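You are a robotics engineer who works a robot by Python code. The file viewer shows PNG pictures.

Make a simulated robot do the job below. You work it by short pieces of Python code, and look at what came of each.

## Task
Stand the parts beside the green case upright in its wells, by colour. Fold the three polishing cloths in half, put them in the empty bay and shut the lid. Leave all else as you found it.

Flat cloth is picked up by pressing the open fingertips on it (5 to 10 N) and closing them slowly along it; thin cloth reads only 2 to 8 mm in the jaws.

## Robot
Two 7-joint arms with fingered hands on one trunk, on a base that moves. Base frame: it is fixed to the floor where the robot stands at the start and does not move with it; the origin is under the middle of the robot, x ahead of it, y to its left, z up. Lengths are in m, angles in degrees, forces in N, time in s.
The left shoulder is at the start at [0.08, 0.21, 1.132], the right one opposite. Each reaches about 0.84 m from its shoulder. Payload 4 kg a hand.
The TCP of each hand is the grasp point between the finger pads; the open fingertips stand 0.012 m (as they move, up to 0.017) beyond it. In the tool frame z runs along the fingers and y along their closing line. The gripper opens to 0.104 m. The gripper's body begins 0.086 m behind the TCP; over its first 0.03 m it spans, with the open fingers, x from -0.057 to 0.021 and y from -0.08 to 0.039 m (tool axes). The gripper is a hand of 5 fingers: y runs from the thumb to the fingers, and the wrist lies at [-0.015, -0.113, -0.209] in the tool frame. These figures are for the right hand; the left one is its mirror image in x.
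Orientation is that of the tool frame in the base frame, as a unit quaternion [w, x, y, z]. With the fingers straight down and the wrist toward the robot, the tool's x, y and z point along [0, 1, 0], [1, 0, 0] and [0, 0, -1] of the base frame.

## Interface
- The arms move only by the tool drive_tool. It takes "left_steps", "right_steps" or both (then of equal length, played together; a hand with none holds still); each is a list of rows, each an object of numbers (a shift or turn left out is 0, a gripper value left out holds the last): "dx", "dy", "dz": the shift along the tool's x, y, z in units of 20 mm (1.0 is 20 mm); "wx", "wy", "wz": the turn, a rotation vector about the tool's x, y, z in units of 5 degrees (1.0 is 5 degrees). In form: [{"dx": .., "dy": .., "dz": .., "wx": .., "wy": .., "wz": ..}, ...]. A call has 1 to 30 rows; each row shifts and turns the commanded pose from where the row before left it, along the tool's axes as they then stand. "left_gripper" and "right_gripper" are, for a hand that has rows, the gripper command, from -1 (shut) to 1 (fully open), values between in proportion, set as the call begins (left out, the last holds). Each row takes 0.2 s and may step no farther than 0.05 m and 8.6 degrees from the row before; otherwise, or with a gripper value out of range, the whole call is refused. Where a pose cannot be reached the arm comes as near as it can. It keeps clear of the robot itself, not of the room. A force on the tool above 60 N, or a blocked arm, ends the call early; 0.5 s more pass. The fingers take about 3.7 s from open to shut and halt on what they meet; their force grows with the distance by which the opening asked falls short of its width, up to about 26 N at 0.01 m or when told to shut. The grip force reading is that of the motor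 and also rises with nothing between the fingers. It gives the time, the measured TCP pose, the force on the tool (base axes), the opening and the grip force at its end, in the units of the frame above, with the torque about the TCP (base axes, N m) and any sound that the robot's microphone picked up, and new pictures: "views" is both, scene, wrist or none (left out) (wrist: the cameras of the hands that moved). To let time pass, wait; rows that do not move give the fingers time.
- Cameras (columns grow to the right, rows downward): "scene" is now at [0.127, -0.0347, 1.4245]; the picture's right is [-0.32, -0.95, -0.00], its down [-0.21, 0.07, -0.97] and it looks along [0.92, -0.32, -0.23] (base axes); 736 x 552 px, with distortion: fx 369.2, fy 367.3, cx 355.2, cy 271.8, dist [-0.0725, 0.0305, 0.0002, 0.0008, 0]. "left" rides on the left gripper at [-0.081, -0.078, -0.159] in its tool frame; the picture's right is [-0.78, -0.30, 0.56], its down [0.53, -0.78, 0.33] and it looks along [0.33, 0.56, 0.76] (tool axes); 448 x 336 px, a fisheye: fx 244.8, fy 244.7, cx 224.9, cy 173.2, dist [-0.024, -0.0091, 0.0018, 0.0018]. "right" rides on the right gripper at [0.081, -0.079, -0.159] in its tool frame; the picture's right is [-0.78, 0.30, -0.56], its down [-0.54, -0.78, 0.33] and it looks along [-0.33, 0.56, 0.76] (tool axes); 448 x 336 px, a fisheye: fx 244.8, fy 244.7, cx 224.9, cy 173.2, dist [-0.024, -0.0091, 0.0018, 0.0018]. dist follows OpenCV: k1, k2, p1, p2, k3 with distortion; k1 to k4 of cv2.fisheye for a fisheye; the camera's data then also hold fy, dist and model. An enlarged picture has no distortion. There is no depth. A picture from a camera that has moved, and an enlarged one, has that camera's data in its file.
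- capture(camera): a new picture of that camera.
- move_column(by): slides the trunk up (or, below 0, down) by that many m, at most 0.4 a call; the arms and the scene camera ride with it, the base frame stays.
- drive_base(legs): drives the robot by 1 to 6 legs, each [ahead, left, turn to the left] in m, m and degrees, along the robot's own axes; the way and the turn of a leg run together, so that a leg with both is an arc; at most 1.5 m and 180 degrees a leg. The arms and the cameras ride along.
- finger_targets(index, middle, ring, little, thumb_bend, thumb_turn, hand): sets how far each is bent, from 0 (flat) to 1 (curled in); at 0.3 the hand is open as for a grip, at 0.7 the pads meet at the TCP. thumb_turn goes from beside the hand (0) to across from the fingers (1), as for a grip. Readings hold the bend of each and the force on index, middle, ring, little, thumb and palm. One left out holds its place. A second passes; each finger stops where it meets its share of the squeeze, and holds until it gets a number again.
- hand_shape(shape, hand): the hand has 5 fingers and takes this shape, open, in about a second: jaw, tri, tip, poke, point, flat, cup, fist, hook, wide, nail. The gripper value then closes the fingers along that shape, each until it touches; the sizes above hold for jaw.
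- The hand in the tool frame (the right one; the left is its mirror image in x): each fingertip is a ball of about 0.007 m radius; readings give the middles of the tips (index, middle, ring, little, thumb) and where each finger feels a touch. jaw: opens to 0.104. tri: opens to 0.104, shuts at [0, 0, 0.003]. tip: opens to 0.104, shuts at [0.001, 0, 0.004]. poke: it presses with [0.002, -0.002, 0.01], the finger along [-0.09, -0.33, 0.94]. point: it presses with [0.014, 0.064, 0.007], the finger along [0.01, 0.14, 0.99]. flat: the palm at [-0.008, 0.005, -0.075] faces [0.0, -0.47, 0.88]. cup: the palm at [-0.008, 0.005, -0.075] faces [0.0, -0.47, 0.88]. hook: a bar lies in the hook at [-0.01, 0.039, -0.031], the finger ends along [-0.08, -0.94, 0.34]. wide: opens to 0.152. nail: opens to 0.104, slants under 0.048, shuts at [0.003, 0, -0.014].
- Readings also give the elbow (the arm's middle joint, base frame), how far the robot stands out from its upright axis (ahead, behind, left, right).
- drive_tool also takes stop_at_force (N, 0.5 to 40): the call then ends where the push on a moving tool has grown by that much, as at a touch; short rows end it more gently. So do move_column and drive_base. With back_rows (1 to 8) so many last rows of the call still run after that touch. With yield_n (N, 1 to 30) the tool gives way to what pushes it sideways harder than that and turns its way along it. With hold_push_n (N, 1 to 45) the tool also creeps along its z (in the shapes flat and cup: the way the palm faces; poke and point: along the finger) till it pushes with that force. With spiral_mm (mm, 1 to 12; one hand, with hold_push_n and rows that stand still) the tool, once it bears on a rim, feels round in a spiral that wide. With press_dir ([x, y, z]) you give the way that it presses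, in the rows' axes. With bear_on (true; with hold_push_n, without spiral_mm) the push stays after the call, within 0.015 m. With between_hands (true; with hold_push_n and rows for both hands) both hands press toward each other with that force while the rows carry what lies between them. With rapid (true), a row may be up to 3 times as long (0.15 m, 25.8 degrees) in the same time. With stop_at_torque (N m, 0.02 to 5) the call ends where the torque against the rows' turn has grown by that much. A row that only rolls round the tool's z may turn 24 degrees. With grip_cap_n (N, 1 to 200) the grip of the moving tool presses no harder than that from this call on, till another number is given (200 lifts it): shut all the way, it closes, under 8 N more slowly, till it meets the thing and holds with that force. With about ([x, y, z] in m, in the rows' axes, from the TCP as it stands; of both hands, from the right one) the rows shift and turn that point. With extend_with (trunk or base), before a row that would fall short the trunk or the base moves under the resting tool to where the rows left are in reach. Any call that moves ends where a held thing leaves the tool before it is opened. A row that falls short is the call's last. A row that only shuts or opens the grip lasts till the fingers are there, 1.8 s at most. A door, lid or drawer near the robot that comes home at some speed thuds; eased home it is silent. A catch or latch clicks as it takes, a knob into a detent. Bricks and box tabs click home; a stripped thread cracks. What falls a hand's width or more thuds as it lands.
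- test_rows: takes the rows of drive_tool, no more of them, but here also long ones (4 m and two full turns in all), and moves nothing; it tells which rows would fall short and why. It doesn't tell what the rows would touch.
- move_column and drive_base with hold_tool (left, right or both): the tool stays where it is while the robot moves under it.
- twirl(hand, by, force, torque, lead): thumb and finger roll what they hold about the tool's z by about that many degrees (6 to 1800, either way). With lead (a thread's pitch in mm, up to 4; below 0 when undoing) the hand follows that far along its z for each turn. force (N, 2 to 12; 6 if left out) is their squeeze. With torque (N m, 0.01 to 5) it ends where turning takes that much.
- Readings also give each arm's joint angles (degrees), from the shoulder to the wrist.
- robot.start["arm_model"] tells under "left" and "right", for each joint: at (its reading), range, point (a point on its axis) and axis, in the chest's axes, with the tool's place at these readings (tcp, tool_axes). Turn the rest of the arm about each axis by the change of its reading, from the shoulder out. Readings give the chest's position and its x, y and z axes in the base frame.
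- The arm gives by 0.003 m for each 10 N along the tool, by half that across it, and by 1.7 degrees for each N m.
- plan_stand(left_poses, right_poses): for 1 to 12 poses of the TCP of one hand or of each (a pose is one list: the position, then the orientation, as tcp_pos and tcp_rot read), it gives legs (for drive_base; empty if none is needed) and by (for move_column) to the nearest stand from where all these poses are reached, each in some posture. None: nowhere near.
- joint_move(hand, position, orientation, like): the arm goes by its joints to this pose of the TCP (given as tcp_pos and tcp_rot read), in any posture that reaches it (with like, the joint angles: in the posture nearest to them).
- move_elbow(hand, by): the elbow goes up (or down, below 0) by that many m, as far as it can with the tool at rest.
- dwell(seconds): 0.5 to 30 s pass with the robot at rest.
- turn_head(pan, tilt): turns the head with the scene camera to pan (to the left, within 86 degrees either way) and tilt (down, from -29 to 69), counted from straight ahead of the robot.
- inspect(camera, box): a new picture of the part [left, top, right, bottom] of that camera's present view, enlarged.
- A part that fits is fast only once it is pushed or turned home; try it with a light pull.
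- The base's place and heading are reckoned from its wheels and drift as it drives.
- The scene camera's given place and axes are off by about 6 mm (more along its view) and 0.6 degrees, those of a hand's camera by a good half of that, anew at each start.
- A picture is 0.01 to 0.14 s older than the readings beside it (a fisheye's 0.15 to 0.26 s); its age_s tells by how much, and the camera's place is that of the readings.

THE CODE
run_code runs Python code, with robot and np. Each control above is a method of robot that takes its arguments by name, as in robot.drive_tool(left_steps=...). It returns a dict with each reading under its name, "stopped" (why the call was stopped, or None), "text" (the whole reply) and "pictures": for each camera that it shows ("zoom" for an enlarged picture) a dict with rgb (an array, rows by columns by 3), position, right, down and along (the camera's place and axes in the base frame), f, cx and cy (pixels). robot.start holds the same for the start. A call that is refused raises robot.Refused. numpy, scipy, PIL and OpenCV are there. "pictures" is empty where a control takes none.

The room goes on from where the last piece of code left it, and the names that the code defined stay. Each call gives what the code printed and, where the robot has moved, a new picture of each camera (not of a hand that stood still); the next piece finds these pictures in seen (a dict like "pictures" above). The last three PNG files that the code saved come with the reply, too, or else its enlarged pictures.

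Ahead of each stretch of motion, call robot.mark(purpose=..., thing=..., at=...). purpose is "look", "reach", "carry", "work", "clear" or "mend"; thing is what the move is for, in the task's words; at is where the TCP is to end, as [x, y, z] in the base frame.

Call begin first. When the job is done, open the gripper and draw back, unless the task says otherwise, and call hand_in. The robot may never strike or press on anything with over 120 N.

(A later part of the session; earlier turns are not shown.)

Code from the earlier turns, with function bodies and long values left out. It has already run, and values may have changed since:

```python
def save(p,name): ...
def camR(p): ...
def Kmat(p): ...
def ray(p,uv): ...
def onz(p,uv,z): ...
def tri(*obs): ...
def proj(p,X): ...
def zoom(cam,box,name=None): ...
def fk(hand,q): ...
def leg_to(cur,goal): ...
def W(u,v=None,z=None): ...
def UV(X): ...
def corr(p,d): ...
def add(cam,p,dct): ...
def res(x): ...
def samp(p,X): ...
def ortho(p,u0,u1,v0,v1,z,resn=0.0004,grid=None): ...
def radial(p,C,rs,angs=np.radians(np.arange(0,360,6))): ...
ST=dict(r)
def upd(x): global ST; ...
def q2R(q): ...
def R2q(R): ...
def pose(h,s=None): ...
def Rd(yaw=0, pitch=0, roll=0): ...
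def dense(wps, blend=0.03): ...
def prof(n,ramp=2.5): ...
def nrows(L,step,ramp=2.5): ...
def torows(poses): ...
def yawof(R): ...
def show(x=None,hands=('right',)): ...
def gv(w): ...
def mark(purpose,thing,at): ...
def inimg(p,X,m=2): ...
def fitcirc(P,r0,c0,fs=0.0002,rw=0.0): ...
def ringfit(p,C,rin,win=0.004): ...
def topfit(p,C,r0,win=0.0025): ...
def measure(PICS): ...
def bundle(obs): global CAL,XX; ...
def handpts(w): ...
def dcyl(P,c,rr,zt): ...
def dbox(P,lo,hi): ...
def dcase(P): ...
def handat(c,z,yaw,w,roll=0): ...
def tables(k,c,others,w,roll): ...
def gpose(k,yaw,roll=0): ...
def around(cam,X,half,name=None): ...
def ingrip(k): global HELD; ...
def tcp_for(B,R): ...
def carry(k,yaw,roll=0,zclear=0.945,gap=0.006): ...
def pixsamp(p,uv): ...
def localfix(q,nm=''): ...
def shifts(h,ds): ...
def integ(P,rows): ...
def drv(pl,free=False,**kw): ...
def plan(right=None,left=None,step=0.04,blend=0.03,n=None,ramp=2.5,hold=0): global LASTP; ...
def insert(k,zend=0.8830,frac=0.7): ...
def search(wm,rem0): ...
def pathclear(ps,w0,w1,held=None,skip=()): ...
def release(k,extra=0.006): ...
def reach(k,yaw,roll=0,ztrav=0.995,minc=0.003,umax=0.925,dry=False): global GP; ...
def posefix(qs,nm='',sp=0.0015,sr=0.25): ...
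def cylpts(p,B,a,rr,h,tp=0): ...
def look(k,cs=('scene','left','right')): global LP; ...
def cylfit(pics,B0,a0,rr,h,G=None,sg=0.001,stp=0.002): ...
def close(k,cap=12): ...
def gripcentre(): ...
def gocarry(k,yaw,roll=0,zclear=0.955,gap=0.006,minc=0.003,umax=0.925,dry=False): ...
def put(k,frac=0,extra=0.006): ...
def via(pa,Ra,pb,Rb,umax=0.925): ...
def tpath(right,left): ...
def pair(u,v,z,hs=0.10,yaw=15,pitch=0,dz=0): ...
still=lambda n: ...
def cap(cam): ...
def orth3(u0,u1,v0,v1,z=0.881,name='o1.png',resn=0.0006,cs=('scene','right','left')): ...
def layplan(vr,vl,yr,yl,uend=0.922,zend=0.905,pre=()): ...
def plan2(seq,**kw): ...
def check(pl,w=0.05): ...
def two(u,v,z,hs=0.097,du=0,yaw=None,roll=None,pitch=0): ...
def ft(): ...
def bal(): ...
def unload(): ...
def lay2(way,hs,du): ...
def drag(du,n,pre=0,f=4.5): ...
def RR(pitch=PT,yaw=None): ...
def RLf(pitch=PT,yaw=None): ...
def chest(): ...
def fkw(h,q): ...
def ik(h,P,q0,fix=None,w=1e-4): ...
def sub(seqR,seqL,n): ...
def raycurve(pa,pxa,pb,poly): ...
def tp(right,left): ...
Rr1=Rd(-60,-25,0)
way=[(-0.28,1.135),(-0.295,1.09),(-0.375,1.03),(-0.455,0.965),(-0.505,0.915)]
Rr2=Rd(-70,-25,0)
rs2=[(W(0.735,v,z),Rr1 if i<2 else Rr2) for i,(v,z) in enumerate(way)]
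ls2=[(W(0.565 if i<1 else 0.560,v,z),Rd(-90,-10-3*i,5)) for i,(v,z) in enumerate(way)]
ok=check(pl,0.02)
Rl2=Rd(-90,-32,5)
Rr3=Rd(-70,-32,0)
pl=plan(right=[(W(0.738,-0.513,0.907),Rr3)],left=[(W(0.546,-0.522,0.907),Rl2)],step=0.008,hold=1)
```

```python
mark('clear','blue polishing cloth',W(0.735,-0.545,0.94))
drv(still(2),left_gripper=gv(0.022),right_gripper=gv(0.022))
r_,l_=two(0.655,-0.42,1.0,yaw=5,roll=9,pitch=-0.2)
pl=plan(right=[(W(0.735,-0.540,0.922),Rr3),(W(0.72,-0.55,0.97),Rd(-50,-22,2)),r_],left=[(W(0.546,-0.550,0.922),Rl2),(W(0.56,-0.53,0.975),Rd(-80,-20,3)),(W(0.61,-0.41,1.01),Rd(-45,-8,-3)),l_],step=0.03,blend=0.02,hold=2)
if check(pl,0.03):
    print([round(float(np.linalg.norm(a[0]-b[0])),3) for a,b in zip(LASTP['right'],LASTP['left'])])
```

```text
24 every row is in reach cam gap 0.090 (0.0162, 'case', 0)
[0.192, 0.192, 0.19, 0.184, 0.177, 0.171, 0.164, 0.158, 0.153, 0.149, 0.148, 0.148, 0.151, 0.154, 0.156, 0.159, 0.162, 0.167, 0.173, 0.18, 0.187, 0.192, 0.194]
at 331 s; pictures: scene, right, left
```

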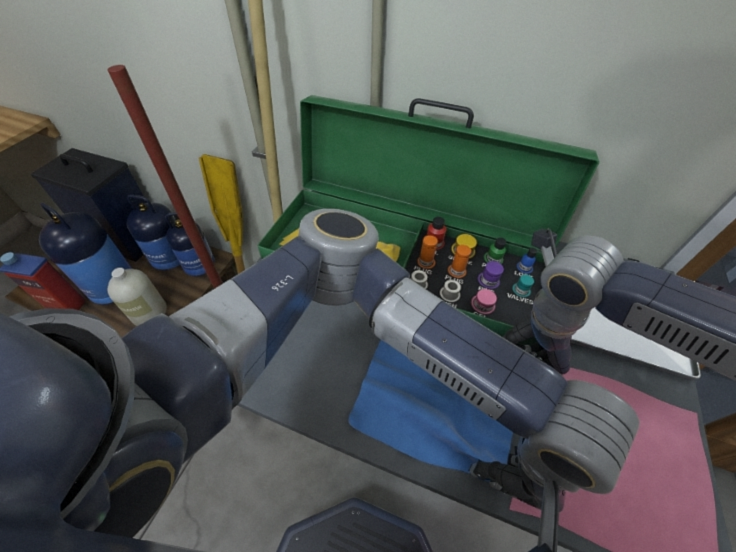

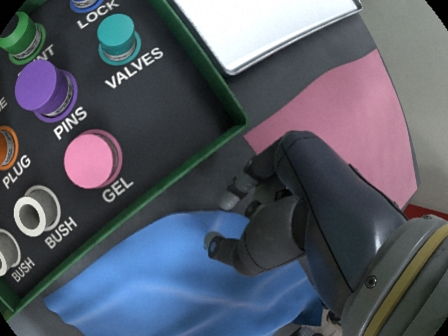

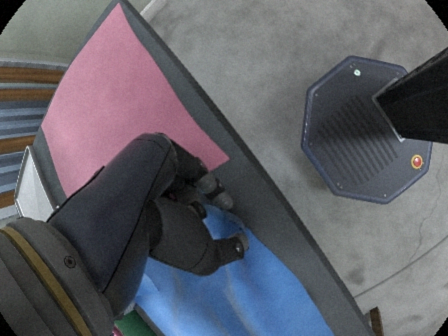

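```python
mark('reach','blue polishing cloth',r_[0])
pl=plan(right=[(W(0.735,-0.540,0.922),Rr3),(W(0.725,-0.57,0.98),Rd(-50,-22,2)),(W(0.69,-0.565,1.0),Rd(-15,-8,7)),r_],left=[(W(0.546,-0.550,0.922),Rl2),(W(0.56,-0.53,0.975),Rd(-80,-20,3)),(W(0.61,-0.41,1.01),Rd(-45,-8,-3)),l_],step=0.03,blend=0.02,hold=2)
if check(pl,0.03):
    drv(pl,free=True,left_gripper=gv(0.045),right_gripper=gv(0.045))
    show(hands=('left','right'))
    orth3(0.49,0.81,-0.60,-0.24)
```

```text
24 every row is in reach cam gap 0.097 (0.0162, 'case', 0)
left meas-cmd mm [0.6 0.4 1. ] deg [-0.08  0.09  0.26]
right meas-cmd mm [ 0.1  1.3 -0.1] deg [ 0.09  0.04 -0.01]
t 336.3 stopped None
left uvz [ 0.6556 -0.3226  1.001 ] yaw -5.2 zaxis [-0.0156 -0.1541 -0.9879] F [-0.8  0.9  0.9] open 0.0428 grip 0.1 ff [0.0, 0.0, 0.0, 0.0, 0.0, 0.1] elbow [0.5038 0.0046 1.08  ] q [53.6, 60.0, -86.2, 136.4, 38.3, -92.3, 67.5]
right uvz [ 0.6551 -0.5157  0.9999] yaw 5.0 zaxis [-0.0187  0.1561 -0.9876] F [ 0.9 -0.7 -0.6] open 0.045 grip 0.1 ff [0.0, 0.0, 0.0, 0.1, 0.0, 0.0] elbow [ 0.5587 -0.8683  1.261 ] q [47.2, 95.1, -100.5, 135.9, 47.8, -70.3, 97.3]
EXTRA ['left_mean force: [-0.39, 0.9, 0.93]', 'right_mean force: [0.6, -0.9, -0.63]', "left joints allow a turn about the tool's z of: [240.0, -90.0]", "right joints allow a turn about the tool's z of: [80.0, -20.0]"]
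at 336 s; pictures: scene, right, left, o1.png
```

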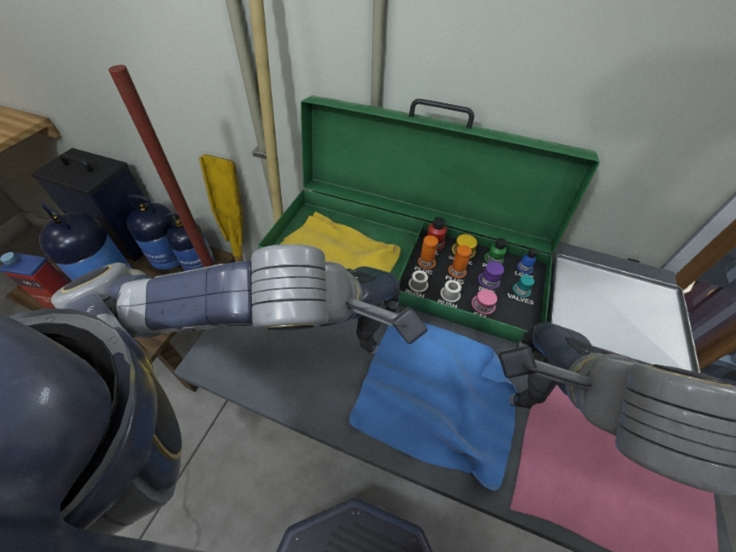

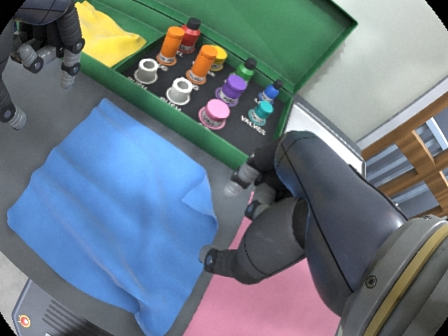

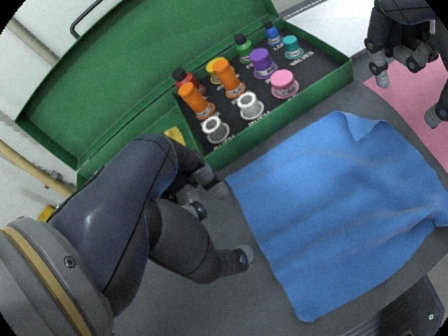

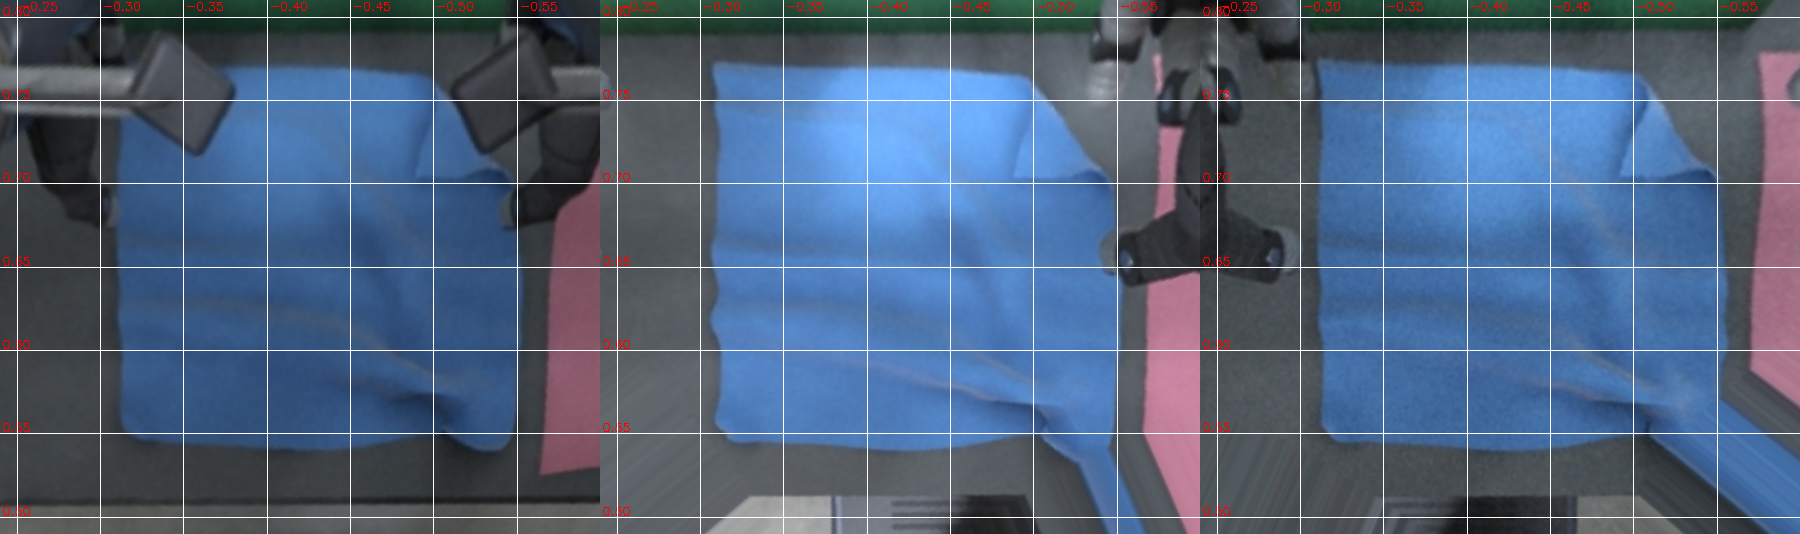

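```python
zl=around('left',W(0.66,-0.33,0.885),90,'a.png')
zr=around('right',W(0.64,-0.52,0.885),95,'b.png')
zs=around('scene',W(0.64,-0.43,0.885),80,'c.png')
```

```text
at 336 s; pictures: a.png, b.png, c.png
```

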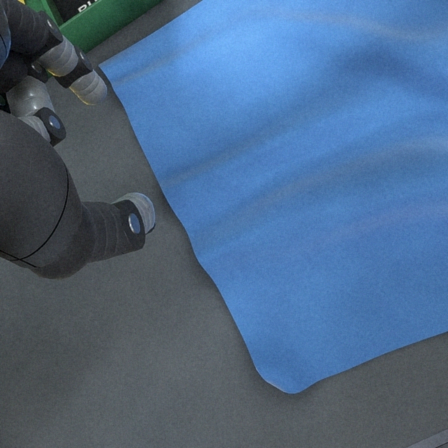

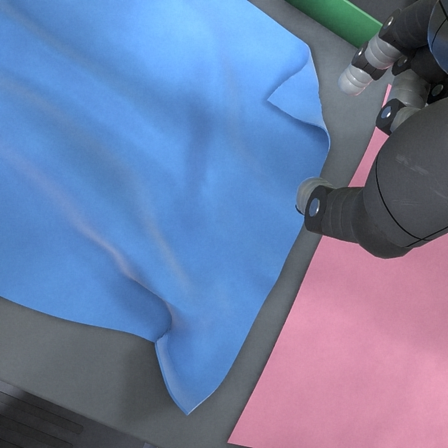

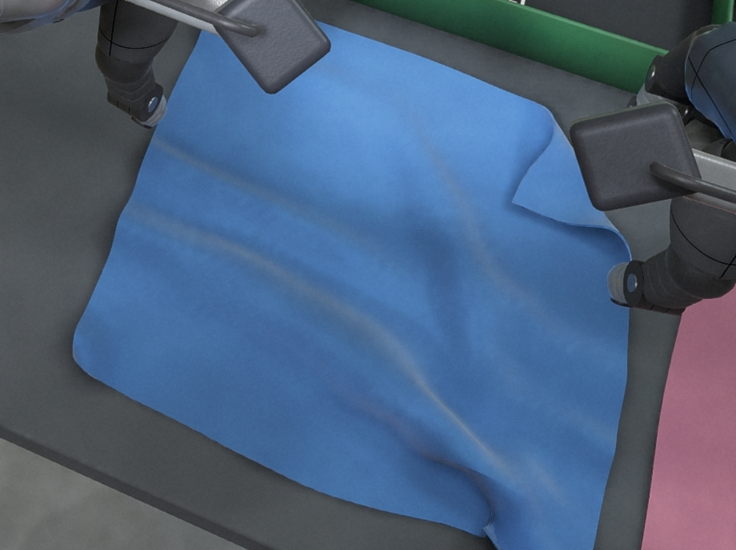

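```python
r_,l_=two(0.6485,-0.4315,0.897,hs=0.093,du=0.0065,yaw=5,roll=9,pitch=-0.2)
mark('reach','blue polishing cloth',r_[0])
r0,l0=two(0.6485,-0.4315,0.925,hs=0.093,du=0.0065,yaw=5,roll=9,pitch=-0.2)
pl=plan2([(r0,l0),(r_,l_)],step=0.02,blend=0.01)
if check(pl,0.045):
    drv(pl,free=True)
    drv(still(7),hold_push_n=8)
    show(hands=('left','right'))
    for h in ('left','right'):
        p,R=pose(h); T=np.array(ST[h+'_fingertips']); print(h,'index',UV(p+R@T[0]),'thumb',UV(p+R@T[4]))
    orth3(0.49,0.81,-0.60,-0.24)
```

```text
8 every row is in reach cam gap 0.091 (0.0963, 'case', 7)
left meas-cmd mm [0.3 0.  0.2] deg [-0.04  0.25  0.25]
right meas-cmd mm [-0.4  0.2 -0.3] deg [ 0.09  0.04 -0.01]
t 339.8 stopped None
left uvz [ 0.6554 -0.3395  0.8926] yaw -5.3 zaxis [-0.0141 -0.1554 -0.9877] F [-1.   2.7  6.9] open 0.0434 grip 0.0 ff [0.0, 0.0, 0.0, 0.0, 0.1, 0.0] elbow [0.4621 0.0022 1.047 ] q [61.9, 50.7, -114.7, 127.0, 14.1, -74.8, 70.8]
right uvz [ 0.6425 -0.5229  0.8921] yaw 5.0 zaxis [-0.0171  0.1551 -0.9878] F [ 1.1 -1.1  9.7] open 0.0453 grip 0.1 ff [0.1, 0.0, 0.0, 0.0, 2.7, 0.0] elbow [ 0.5561 -0.8671  1.183 ] q [48.1, 78.7, -126.3, 129.8, 16.2, -66.0, 104.6]
EXTRA ['left_mean force: [0.35, 2.45, 5.88]', 'right_mean force: [0.44, -0.71, 5.83]', 'right_touch: [-, -, -, -, [-0.0056, -0.032, 0.0112]]', "left joints allow a turn about the tool's z of: [60.0, -40.0]", "right joints allow a turn about the tool's z of: [90.0, -350.0]"]
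left index [ 0.6845 -0.3431  0.8888] thumb [ 0.6251 -0.3368  0.8908]
right index [ 0.672  -0.5201  0.8881] thumb [ 0.6129 -0.5248  0.8893]
at 340 s; pictures: scene, right, left, o1.png
```

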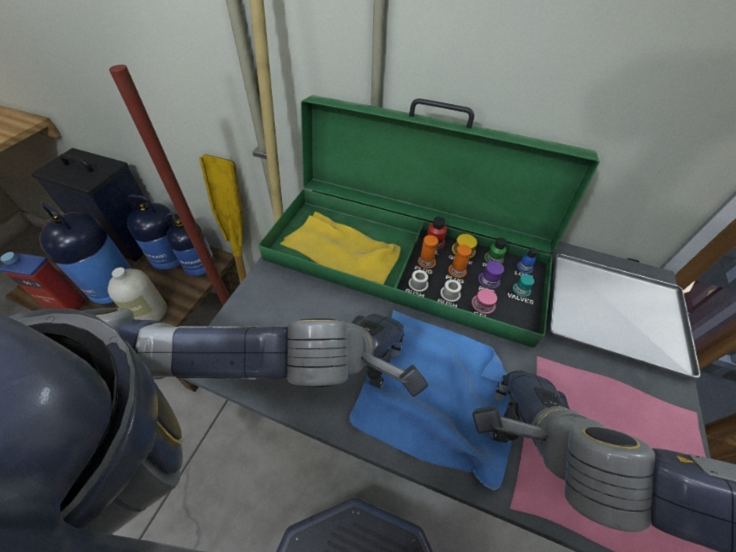

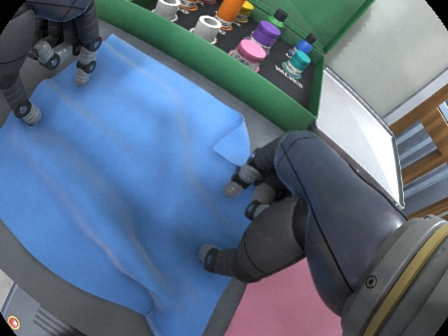

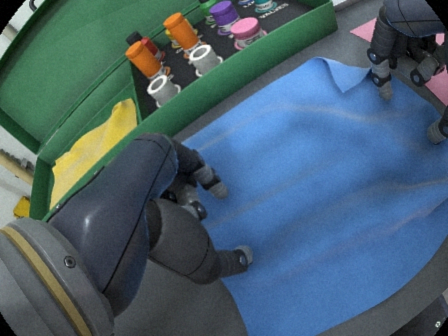

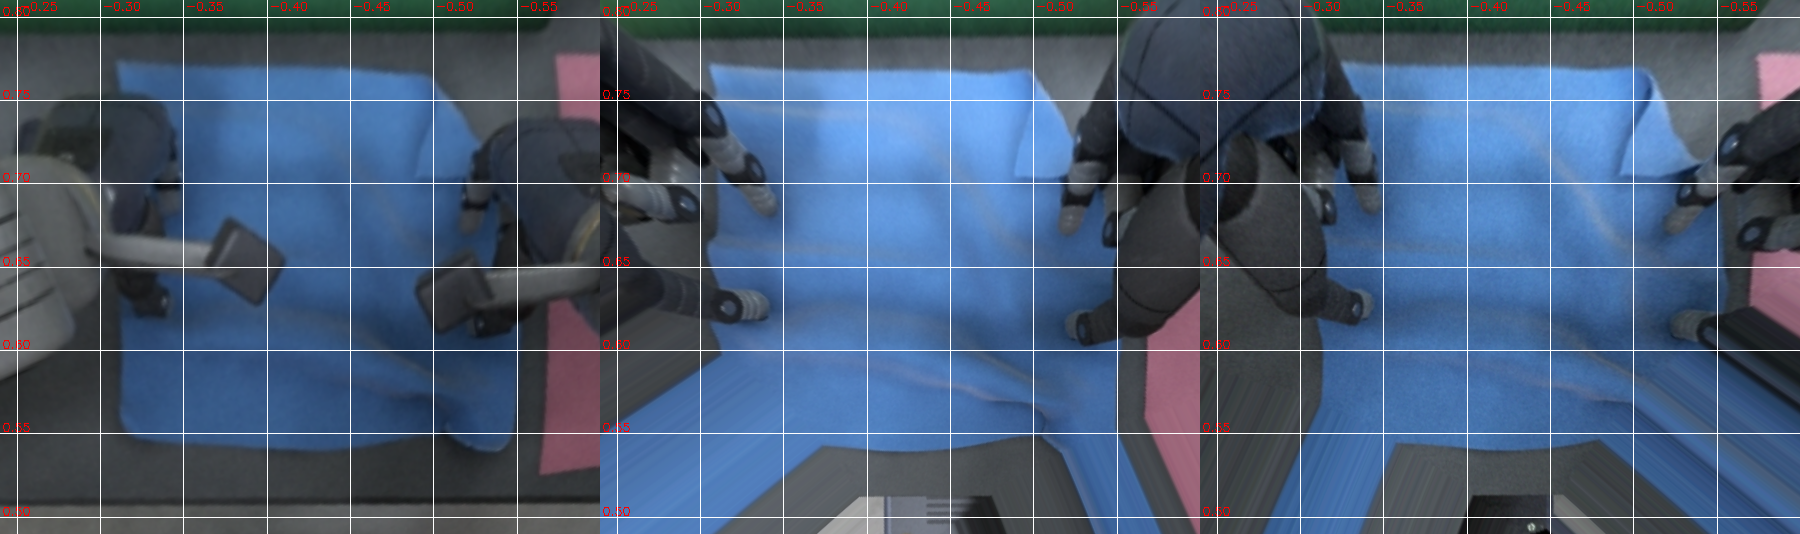

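```python
print(ST['left_moment'],ST['right_moment'])
mark('work','blue polishing cloth',r_[0])
drv(still(4),hold_push_n=8,left_gripper=-1,right_gripper=-1,grip_cap_n=14)
show(hands=('left','right'))
for h in ('left','right'):
    p,R=pose(h); T=np.array(ST[h+'_fingertips']); print(h,'index',UV(p+R@T[0]),'thumb',UV(p+R@T[4]),T[0],T[4])
orth3(0.49,0.81,-0.60,-0.24)
zl=around('left',W(0.655,-0.34,0.89),45,'a.png')
zr=around('right',W(0.642,-0.523,0.89),45,'b.png')
```

```text
[-0.14, 0.19, 0.13] [-0.18, 0.31, 0.11]
t 342.7 stopped None
left uvz [ 0.6559 -0.3405  0.8912] yaw -5.3 zaxis [-0.0129 -0.1538 -0.988 ] F [2.6 2.2 9.3] open 0.0093 grip 13.7 ff [0.0, 0.0, 0.0, 0.0, 0.0, 0.1] elbow [0.4612 0.0018 1.046 ] q [62.1, 50.5, -115.1, 126.7, 13.7, -74.3, 70.8]
right uvz [ 0.6415 -0.5226  0.8903] yaw 5.1 zaxis [-0.0178  0.1579 -0.9873] F [-1.3 -1.4  9.1] open 0.0087 grip 14.0 ff [0.0, 0.0, 0.0, 0.0, 3.9, 0.0] elbow [ 0.5561 -0.8671  1.181 ] q [48.2, 78.3, -126.6, 129.6, 15.8, -65.8, 104.5]
EXTRA ['left_mean force: [2.99, 0.97, 8.63]', 'right_mean force: [-0.37, 0.27, 6.26]', 'right_touch: [-, -, -, -, [-0.0048, -0.012, 0.0096]]', "left joints allow a turn about the tool's z of: [60.0, -40.0]", "right joints allow a turn about the tool's z of: [90.0, -350.0]"]
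left index [ 0.6606 -0.3433  0.8896] thumb [ 0.646  -0.3399  0.8903] [-0.0021  0.0049  0.002 ] [-0.0002 -0.0099  0.0009]
right index [ 0.644  -0.5179  0.8888] thumb [ 0.6306 -0.5219  0.8894] [0.0042 0.0029 0.0022] [ 0.0015 -0.0108  0.0012]
at 343 s; pictures: scene, right, left, o1.png, a.png, b.png
```

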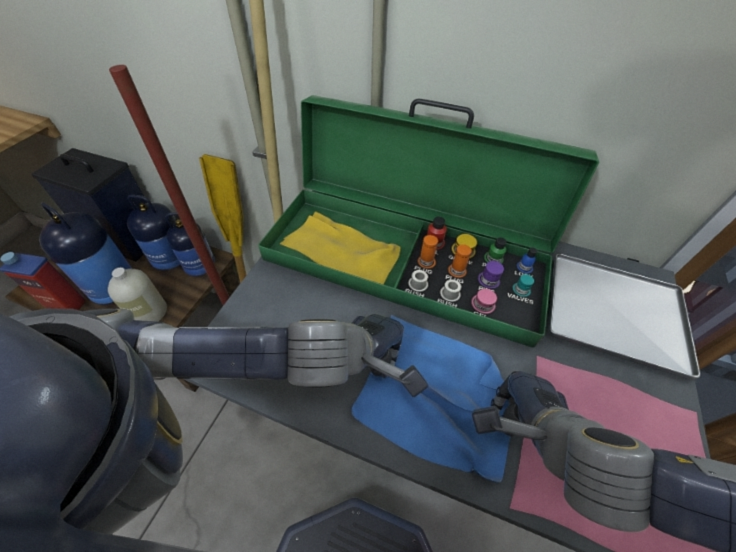

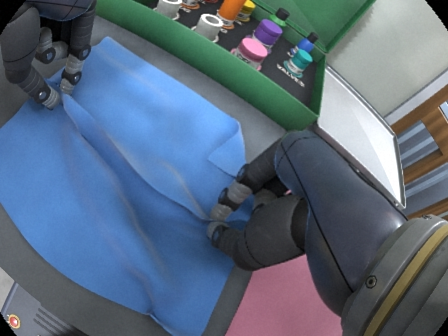

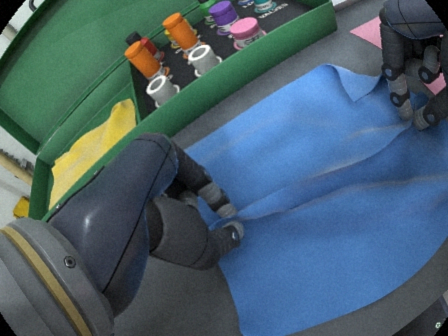

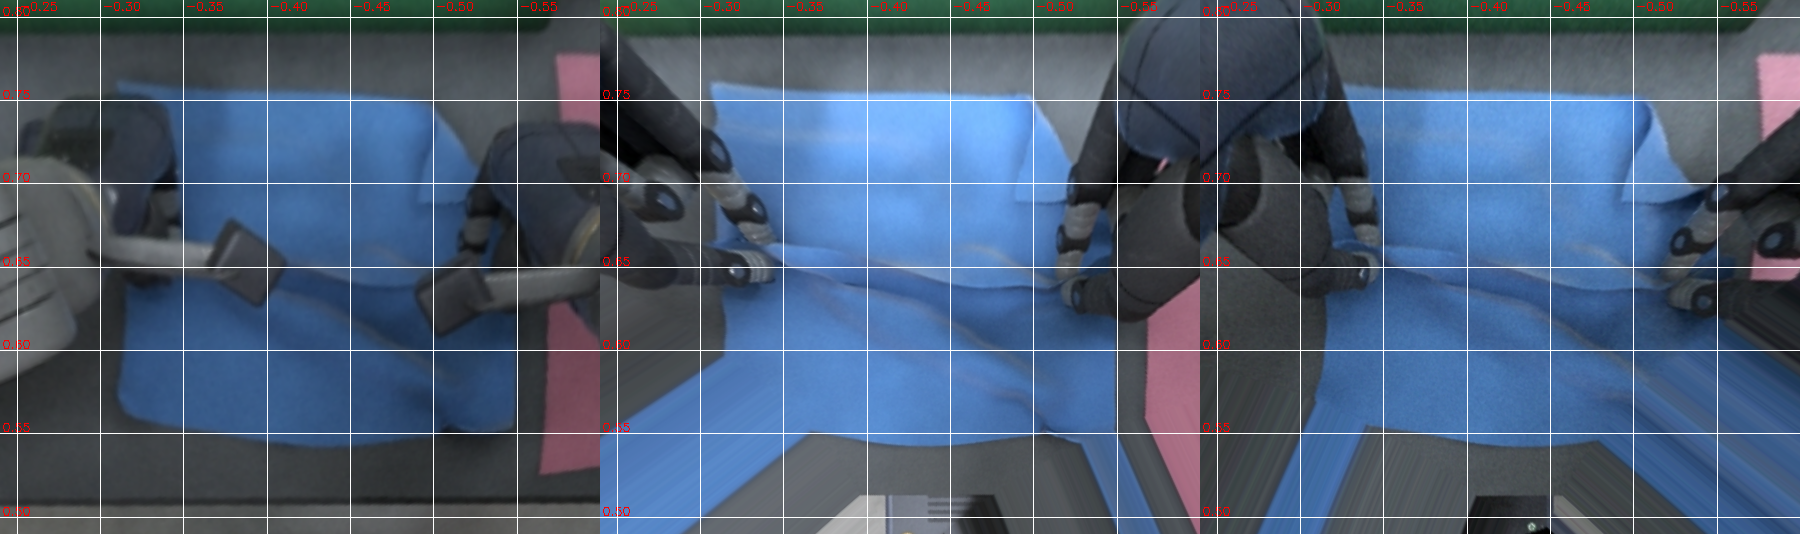

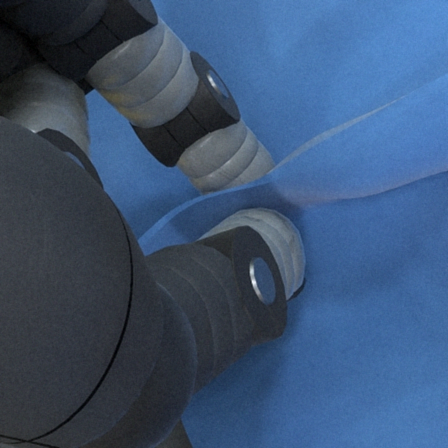

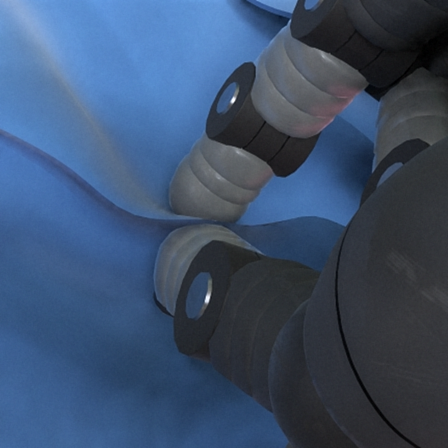

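```python
unload()
mark('work','blue polishing cloth',W(0.66,-0.52,1.02))
seq=[two(0.6485,-0.4315,0.93,hs=0.0915,du=0.0065,yaw=5,roll=9,pitch=-0.2),two(0.655,-0.425,1.02,hs=0.0925,du=0.002,yaw=5,roll=9,pitch=-0.2)]
pl=plan2(seq,step=0.015,hold=3)
if check(pl,0.02):
    drv(pl,free=True,grip_cap_n=8,left_gripper=-1,right_gripper=-1)
    show(hands=('left','right'))
    for h in ('left','right'):
        T=np.array(ST[h+'_fingertips']); print(h,T[0],T[4])
    zl=around('left',W(0.655,-0.44,0.95),110,'a.png')
    zr=around('right',W(0.655,-0.41,0.95),110,'b.png')
    zs=around('scene',W(0.655,-0.425,0.95),75,'c.png')
```

```text
15 every row is in reach cam gap 0.088 (0.1027, 'case', 1)
left meas-cmd mm [-0.2  1.   0.4] deg [ 0.32 -0.18 -0.25]
right meas-cmd mm [0.1 0.5 0.4] deg [ 0.09  0.04 -0.01]
t 346.3 stopped None
left uvz [ 0.6568 -0.3315  1.0204] yaw -4.8 zaxis [-0.023  -0.1582 -0.9871] F [ 1.1  1.8 -1.3] open 0.0059 grip 7.8 ff [0.1, 0.0, 0.0, 0.0, 0.1, 0.0] elbow [ 0.5283 -0.0131  1.079 ] q [47.1, 60.4, -78.2, 135.7, 41.9, -98.6, 68.7]
right uvz [ 0.6531 -0.517   1.0204] yaw 5.0 zaxis [-0.0187  0.1561 -0.9876] F [-0.8  0.8 -1.8] open 0.0053 grip 3.7 ff [0.1, 0.1, 0.1, 0.1, 0.0, 0.0] elbow [ 0.553  -0.8703  1.273 ] q [48.4, 97.8, -94.7, 136.7, 54.3, -71.6, 95.4]
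EXTRA ['left_mean force: [1.97, 1.24, -1.2]', 'right_mean force: [-0.46, 1.25, -1.61]', "left joints allow a turn about the tool's z of: [240.0, -90.0]", "right joints allow a turn about the tool's z of: [80.0, -20.0]"]
left [-0.0016  0.0042  0.003 ] [-0.0011 -0.0115  0.0021]
right [0.0021 0.0029 0.0027] [ 0.0006 -0.0117  0.0024]
at 347 s; pictures: scene, right, left, a.png, b.png, c.png
```

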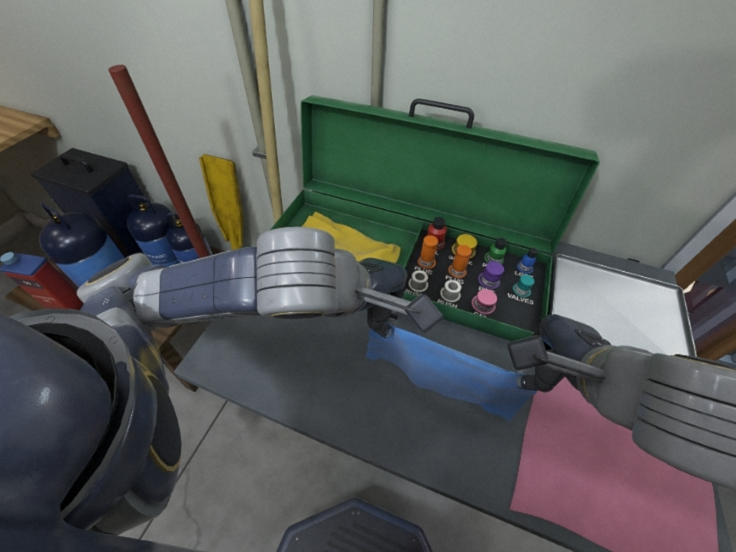

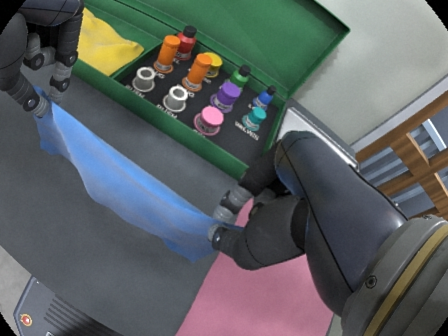

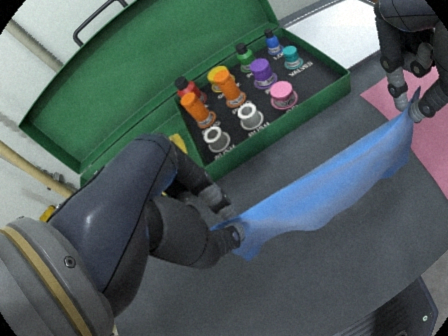

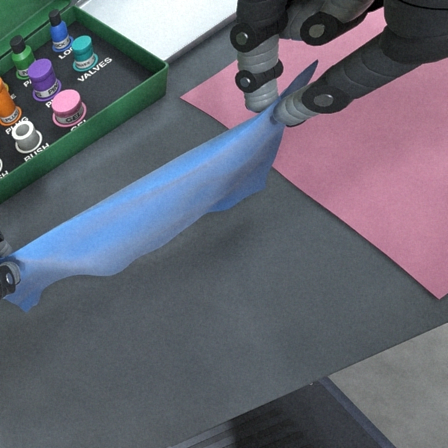

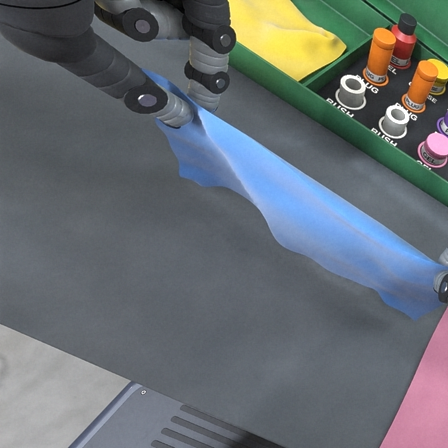

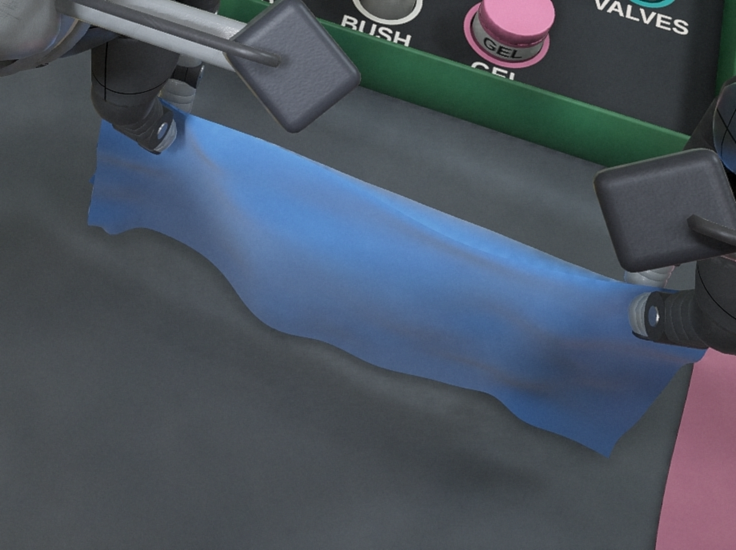

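```python
for nm,o in {'L':((zs,(88,222)),(zr,(182,176)),(zl,(25,311))),'L2':((zs,(88,222)),(zr,(182,176))),'R':((zs,(607,457)),(zr,(413,320)),(zl,(262,190))),'R2':((zs,(607,457)),(zl,(262,190))),'mid':((zs,(268,330)),(zr,(278,243)),(zl,(112,275))),'midR':((zs,(495,398)),(zr,(378,291)),(zl,(207,212)))}.items():
    X,r=tri(*o); print(nm,UV(X),r)
X,r=tri((zs,(100,118)),(zr,(143,72))); print('top L end',UV(X),r)
X,r=tri((zs,(708,352)),(zl,(317,60))); print('top R end',UV(X),r)
```

```text
L [ 0.6421 -0.307   0.9243] [0.001, 0.0013, 0.0005]
L2 [ 0.6418 -0.3074  0.9248] [0.0012, 0.0012]
R [ 0.6382 -0.5401  0.899 ] [0.0014, 0.001, 0.0005]
R2 [ 0.6393 -0.5415  0.8966] [0.0008, 0.0008]
mid [ 0.6368 -0.3935  0.902 ] [0.0022, 0.001, 0.0012]
midR [ 0.6446 -0.4937  0.9011] [0.0002, 0.0002, 0.0003]
top L end [ 0.6488 -0.3094  1.0186] [0.006, 0.006]
top R end [ 0.6461 -0.5398  1.0217] [0.0107, 0.0107]
at 347 s; pictures: none, as the robot has not moved
```

```python
zl2=around('left',W(0.645,-0.325,0.93),32,'a.png')
zr2=around('right',W(0.645,-0.325,0.95),35,'b.png')
zs2=around('scene',W(0.645,-0.335,0.94),25,'c.png')
print(UV(zl2['position']),UV(zr2['position']),UV(zs2['position']))
```

```text
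[ 0.5774 -0.3811  1.1912] [ 0.5729 -0.4683  1.1892] [ 0.3911 -0.3965  1.4623]
at 347 s; pictures: a.png, b.png, c.png
```

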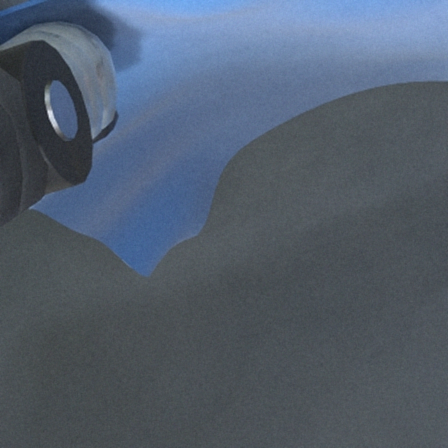

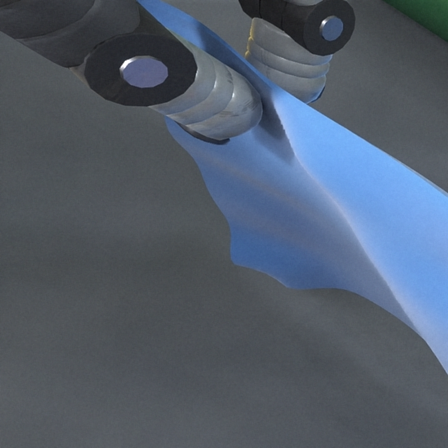

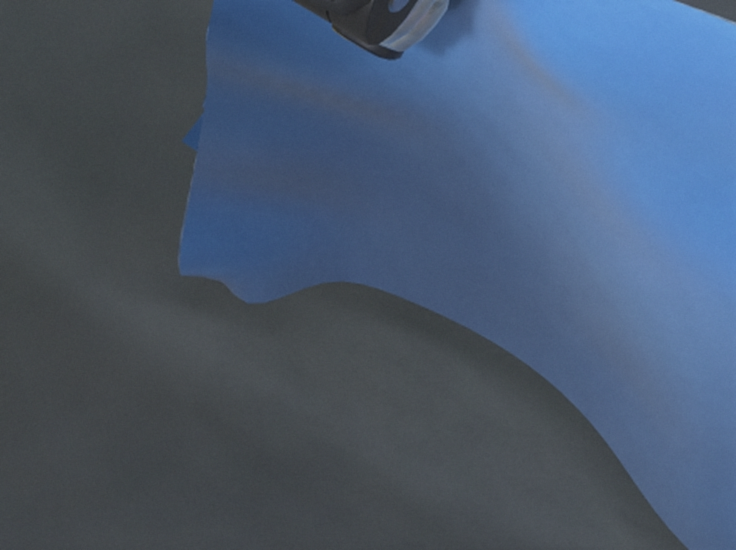

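```python
for z in (0.885,0.90,0.915,0.93): print(z,UV(onz(zs2,(185,143),z)))
for nm,o in {'a':((zs2,(181,273)),(zr2,(232,262)),(zl2,(148,276))),'b':((zs2,(250,302)),(zr2,(292,288)),(zl2,(200,235))),'c':((zs2,(340,283)),(zr2,(335,289)),(zl2,(232,160)))}.items():
    X,r=tri(*o); print(nm,UV(X),r)
poly=[(0,0)]
hem=[(292,288),(335,289),(380,306),(420,338),(447,375)]
for px in [(340,283),(420,303),(500,348),(570,400),(640,495)]:
    print(px,raycurve(zs2,px,zr2,hem))
```

```text
0.885 [ 0.6819 -0.2932  0.885 ]
0.9 [ 0.6743 -0.2959  0.9   ]
0.915 [ 0.6668 -0.2985  0.915 ]
0.93 [ 0.6592 -0.3012  0.93  ]
a [ 0.6414 -0.3079  0.9259] [0.0002, 0.0001, 0.0003]
b [ 0.6476 -0.3167  0.9107] [0.0005, 0.0003, 0.0006]
c [ 0.6538 -0.3291  0.9161] [0.0006, 0.0007, 0.0012]
(340, 283) (array([ 0.6535, -0.3285,  0.9161]), np.float64(1.3))
(420, 303) (array([ 0.6566, -0.3402,  0.9129]), np.float64(0.1))
(500, 348) (array([ 0.6552, -0.3534,  0.911 ]), np.float64(0.4))
(570, 400) (array([ 0.6514, -0.3655,  0.9111]), np.float64(0.3))
(640, 495) (array([ 0.6406, -0.3794,  0.9127]), np.float64(25.4))
at 347 s; pictures: none, as the robot has not moved
```

```python
def layseq(hs,zf=0.914,uf=0.928,vc=-0.160):
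    return [two(0.675,-0.24,1.035,hs=hs,yaw=8,roll=7),two(0.715,vc,1.028,hs=hs,yaw=10,roll=6),two(0.79,vc,1.008,hs=hs,yaw=10,roll=6),two(0.895,vc,0.962+(zf-0.914)/2,hs=hs,yaw=10,roll=6),two(uf,vc,zf,hs=hs,yaw=10,roll=6)]
seq=layseq(0.093)
pl=plan2(seq,step=0.025,hold=1,blend=0.04)
print(len(pl['right_steps']))
ok=check(pl,0.02)
print(pathclear(LASTP['right'][-6:],0.03,0.03))
```

```text
25
25 every row is in reach cam gap 0.087 (0.0153, 'red', 23)
(0.0151, 'case', 4)
at 347 s; pictures: scene
```

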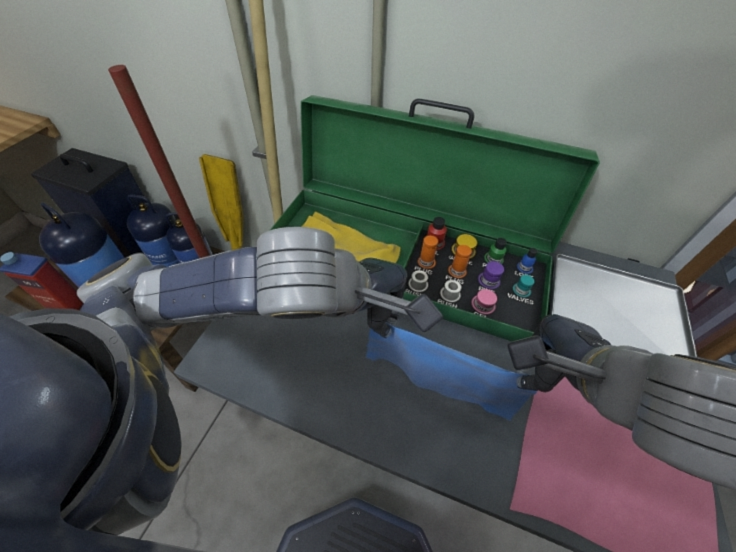

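```python
mark('carry','blue polishing cloth',seq[-1][0][0])
drv(pl,free=True)
show(hands=('left','right'))
for h in ('left','right'):
    T=np.array(ST[h+'_fingertips']); print(h,T[0],T[4])
orth3(0.76,1.01,-0.34,0.02,z=0.897)
zs=around('scene',W(0.88,-0.16,0.90),60,'c.png')
```

```text
left meas-cmd mm [-0.4  0.1 -0.7] deg [ 0.15 -0.   -0.12]
right meas-cmd mm [ 1.1 -1.6 -0.7] deg [-0.07 -0.06  0.31]
t 353.4 stopped None
left uvz [ 0.9276 -0.0669  0.9133] yaw -9.9 zaxis [-0.0207 -0.1025 -0.9945] F [-0.8  1.8  0.6] open 0.0059 grip 8.5 ff [0.0, 0.0, 0.0, 0.0, 0.0, 0.0] elbow [0.5197 0.0019 1.091 ] q [50.8, 64.0, -66.6, 57.5, 68.4, -58.3, -11.4]
right uvz [ 0.9291 -0.2546  0.9133] yaw 9.7 zaxis [-0.0168  0.1022 -0.9946] F [-0.3  1.2 -1. ] open 0.0028 grip 3.1 ff [0.1, 0.0, 0.0, 0.0, 0.0, 0.1] elbow [ 0.6545 -0.5557  1.182 ] q [-19.4, 80.4, -96.5, 32.0, 63.1, -49.4, 57.0]
EXTRA ["left joints allow a turn about the tool's z of: [50.0, -120.0]", "right joints allow a turn about the tool's z of: [30.0, -50.0]"]
left [-0.0016  0.0042  0.003 ] [-0.0011 -0.0115  0.0021]
right [0.0021 0.0029 0.0027] [ 0.0006 -0.0117  0.0024]
at 353 s; pictures: scene, right, left, o1.png, c.png
```

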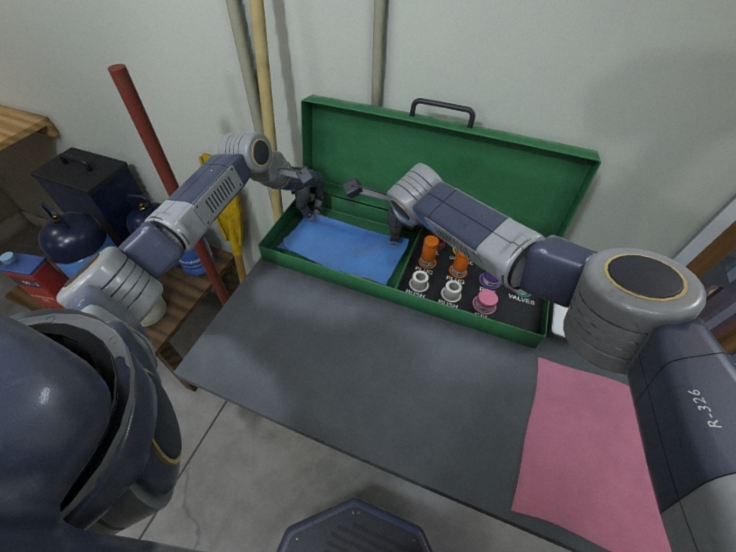

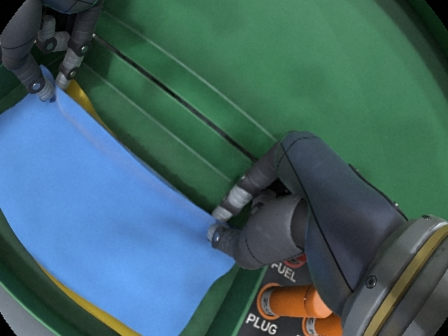

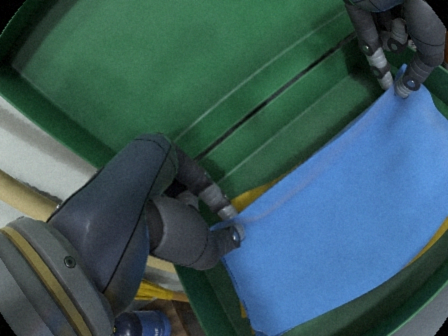

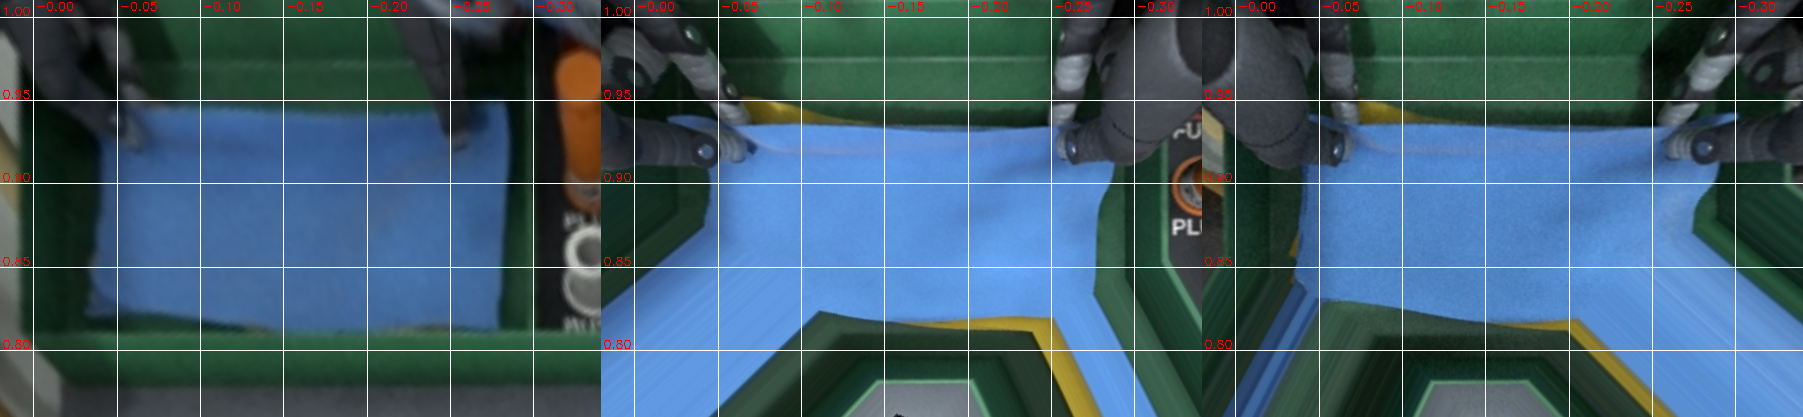

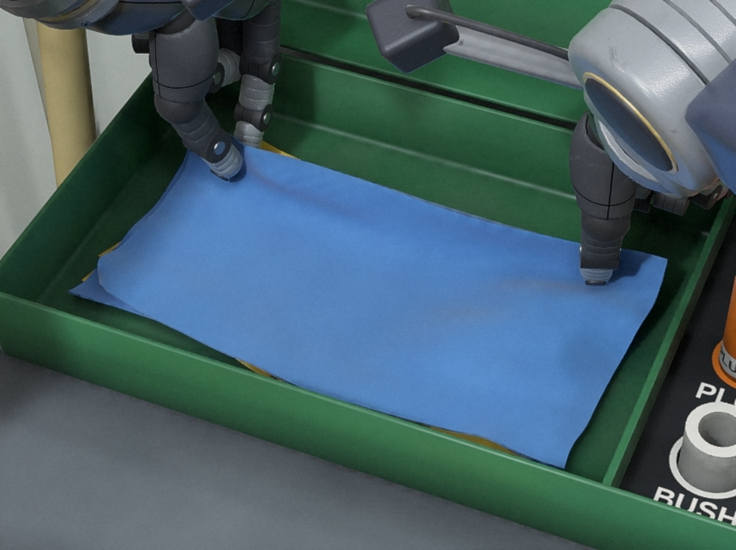

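```python
za=around('scene',W(0.85,-0.25,0.897),22,'a.png')
zb=around('scene',W(0.84,-0.06,0.897),22,'b.png')
zc=around('right',W(0.86,-0.265,0.897),70,'c.png')
```

```text
at 353 s; pictures: a.png, b.png, c.png
```

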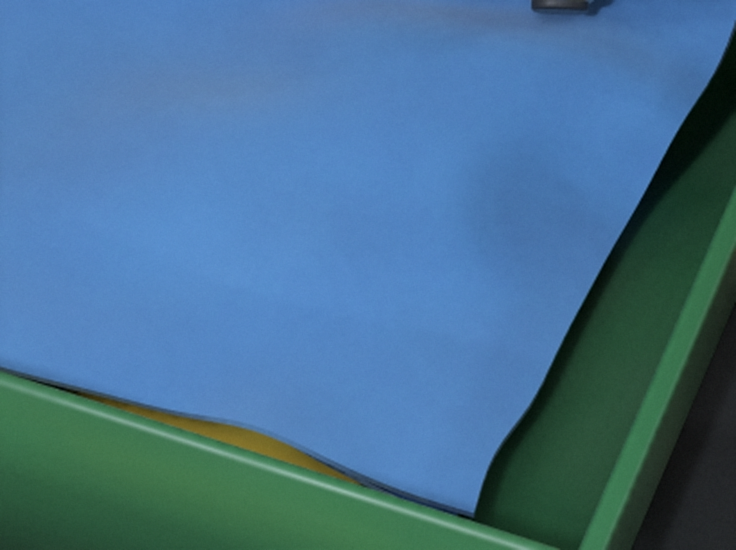

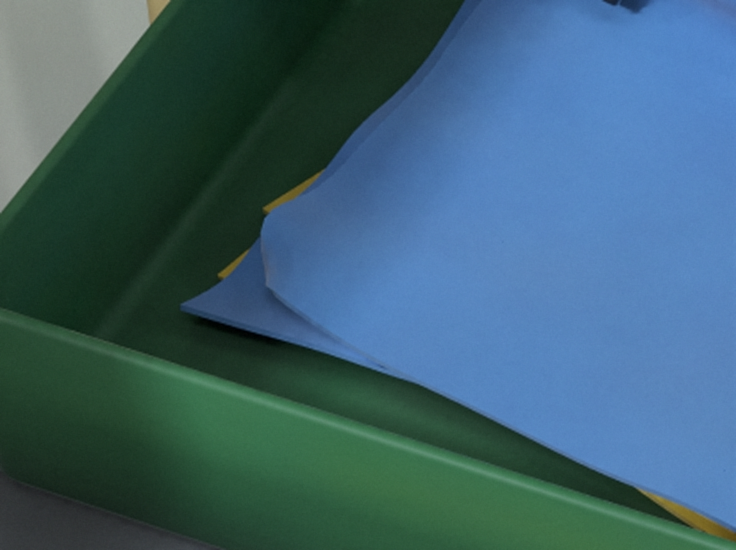

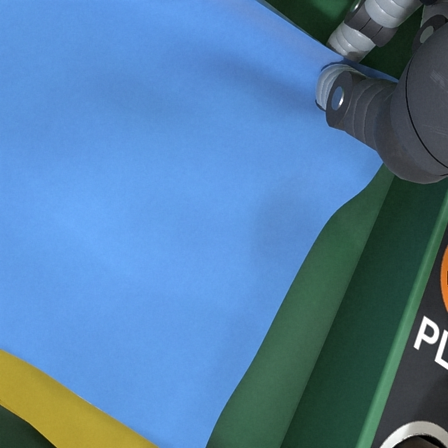

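```python
mark('clear','blue polishing cloth',W(0.93,-0.253,0.98))
drv(still(2),left_gripper=gv(0.028),right_gripper=gv(0.028))
seq=[two(0.936,-0.16,0.925,hs=0.093,yaw=10,roll=6),two(0.932,-0.16,0.975,hs=0.093,yaw=10,roll=6),two(0.86,-0.19,1.04,hs=0.097,yaw=10,roll=6),two(0.71,-0.45,1.05,hs=0.10,yaw=5,roll=9),two(0.652,-0.695,1.0,hs=0.097,du=0.003,yaw=5,roll=9,pitch=-0.2)]
pl=plan2(seq,step=0.04,hold=2,blend=0.04)
print(len(pl['right_steps']))
ok=check(pl,0.03)
print(tpath([s[0] for s in seq]+[two(0.649,-0.695,0.888,du=0.003,yaw=5,roll=9)[0]],[s[1] for s in seq]+[two(0.649,-0.695,0.888,du=0.003,yaw=5,roll=9)[1]]))
```

```text
23
23 every row is in reach cam gap 0.088 (0.0123, 'case', 0)
every row is in reach
at 355 s; pictures: scene, right, left
```

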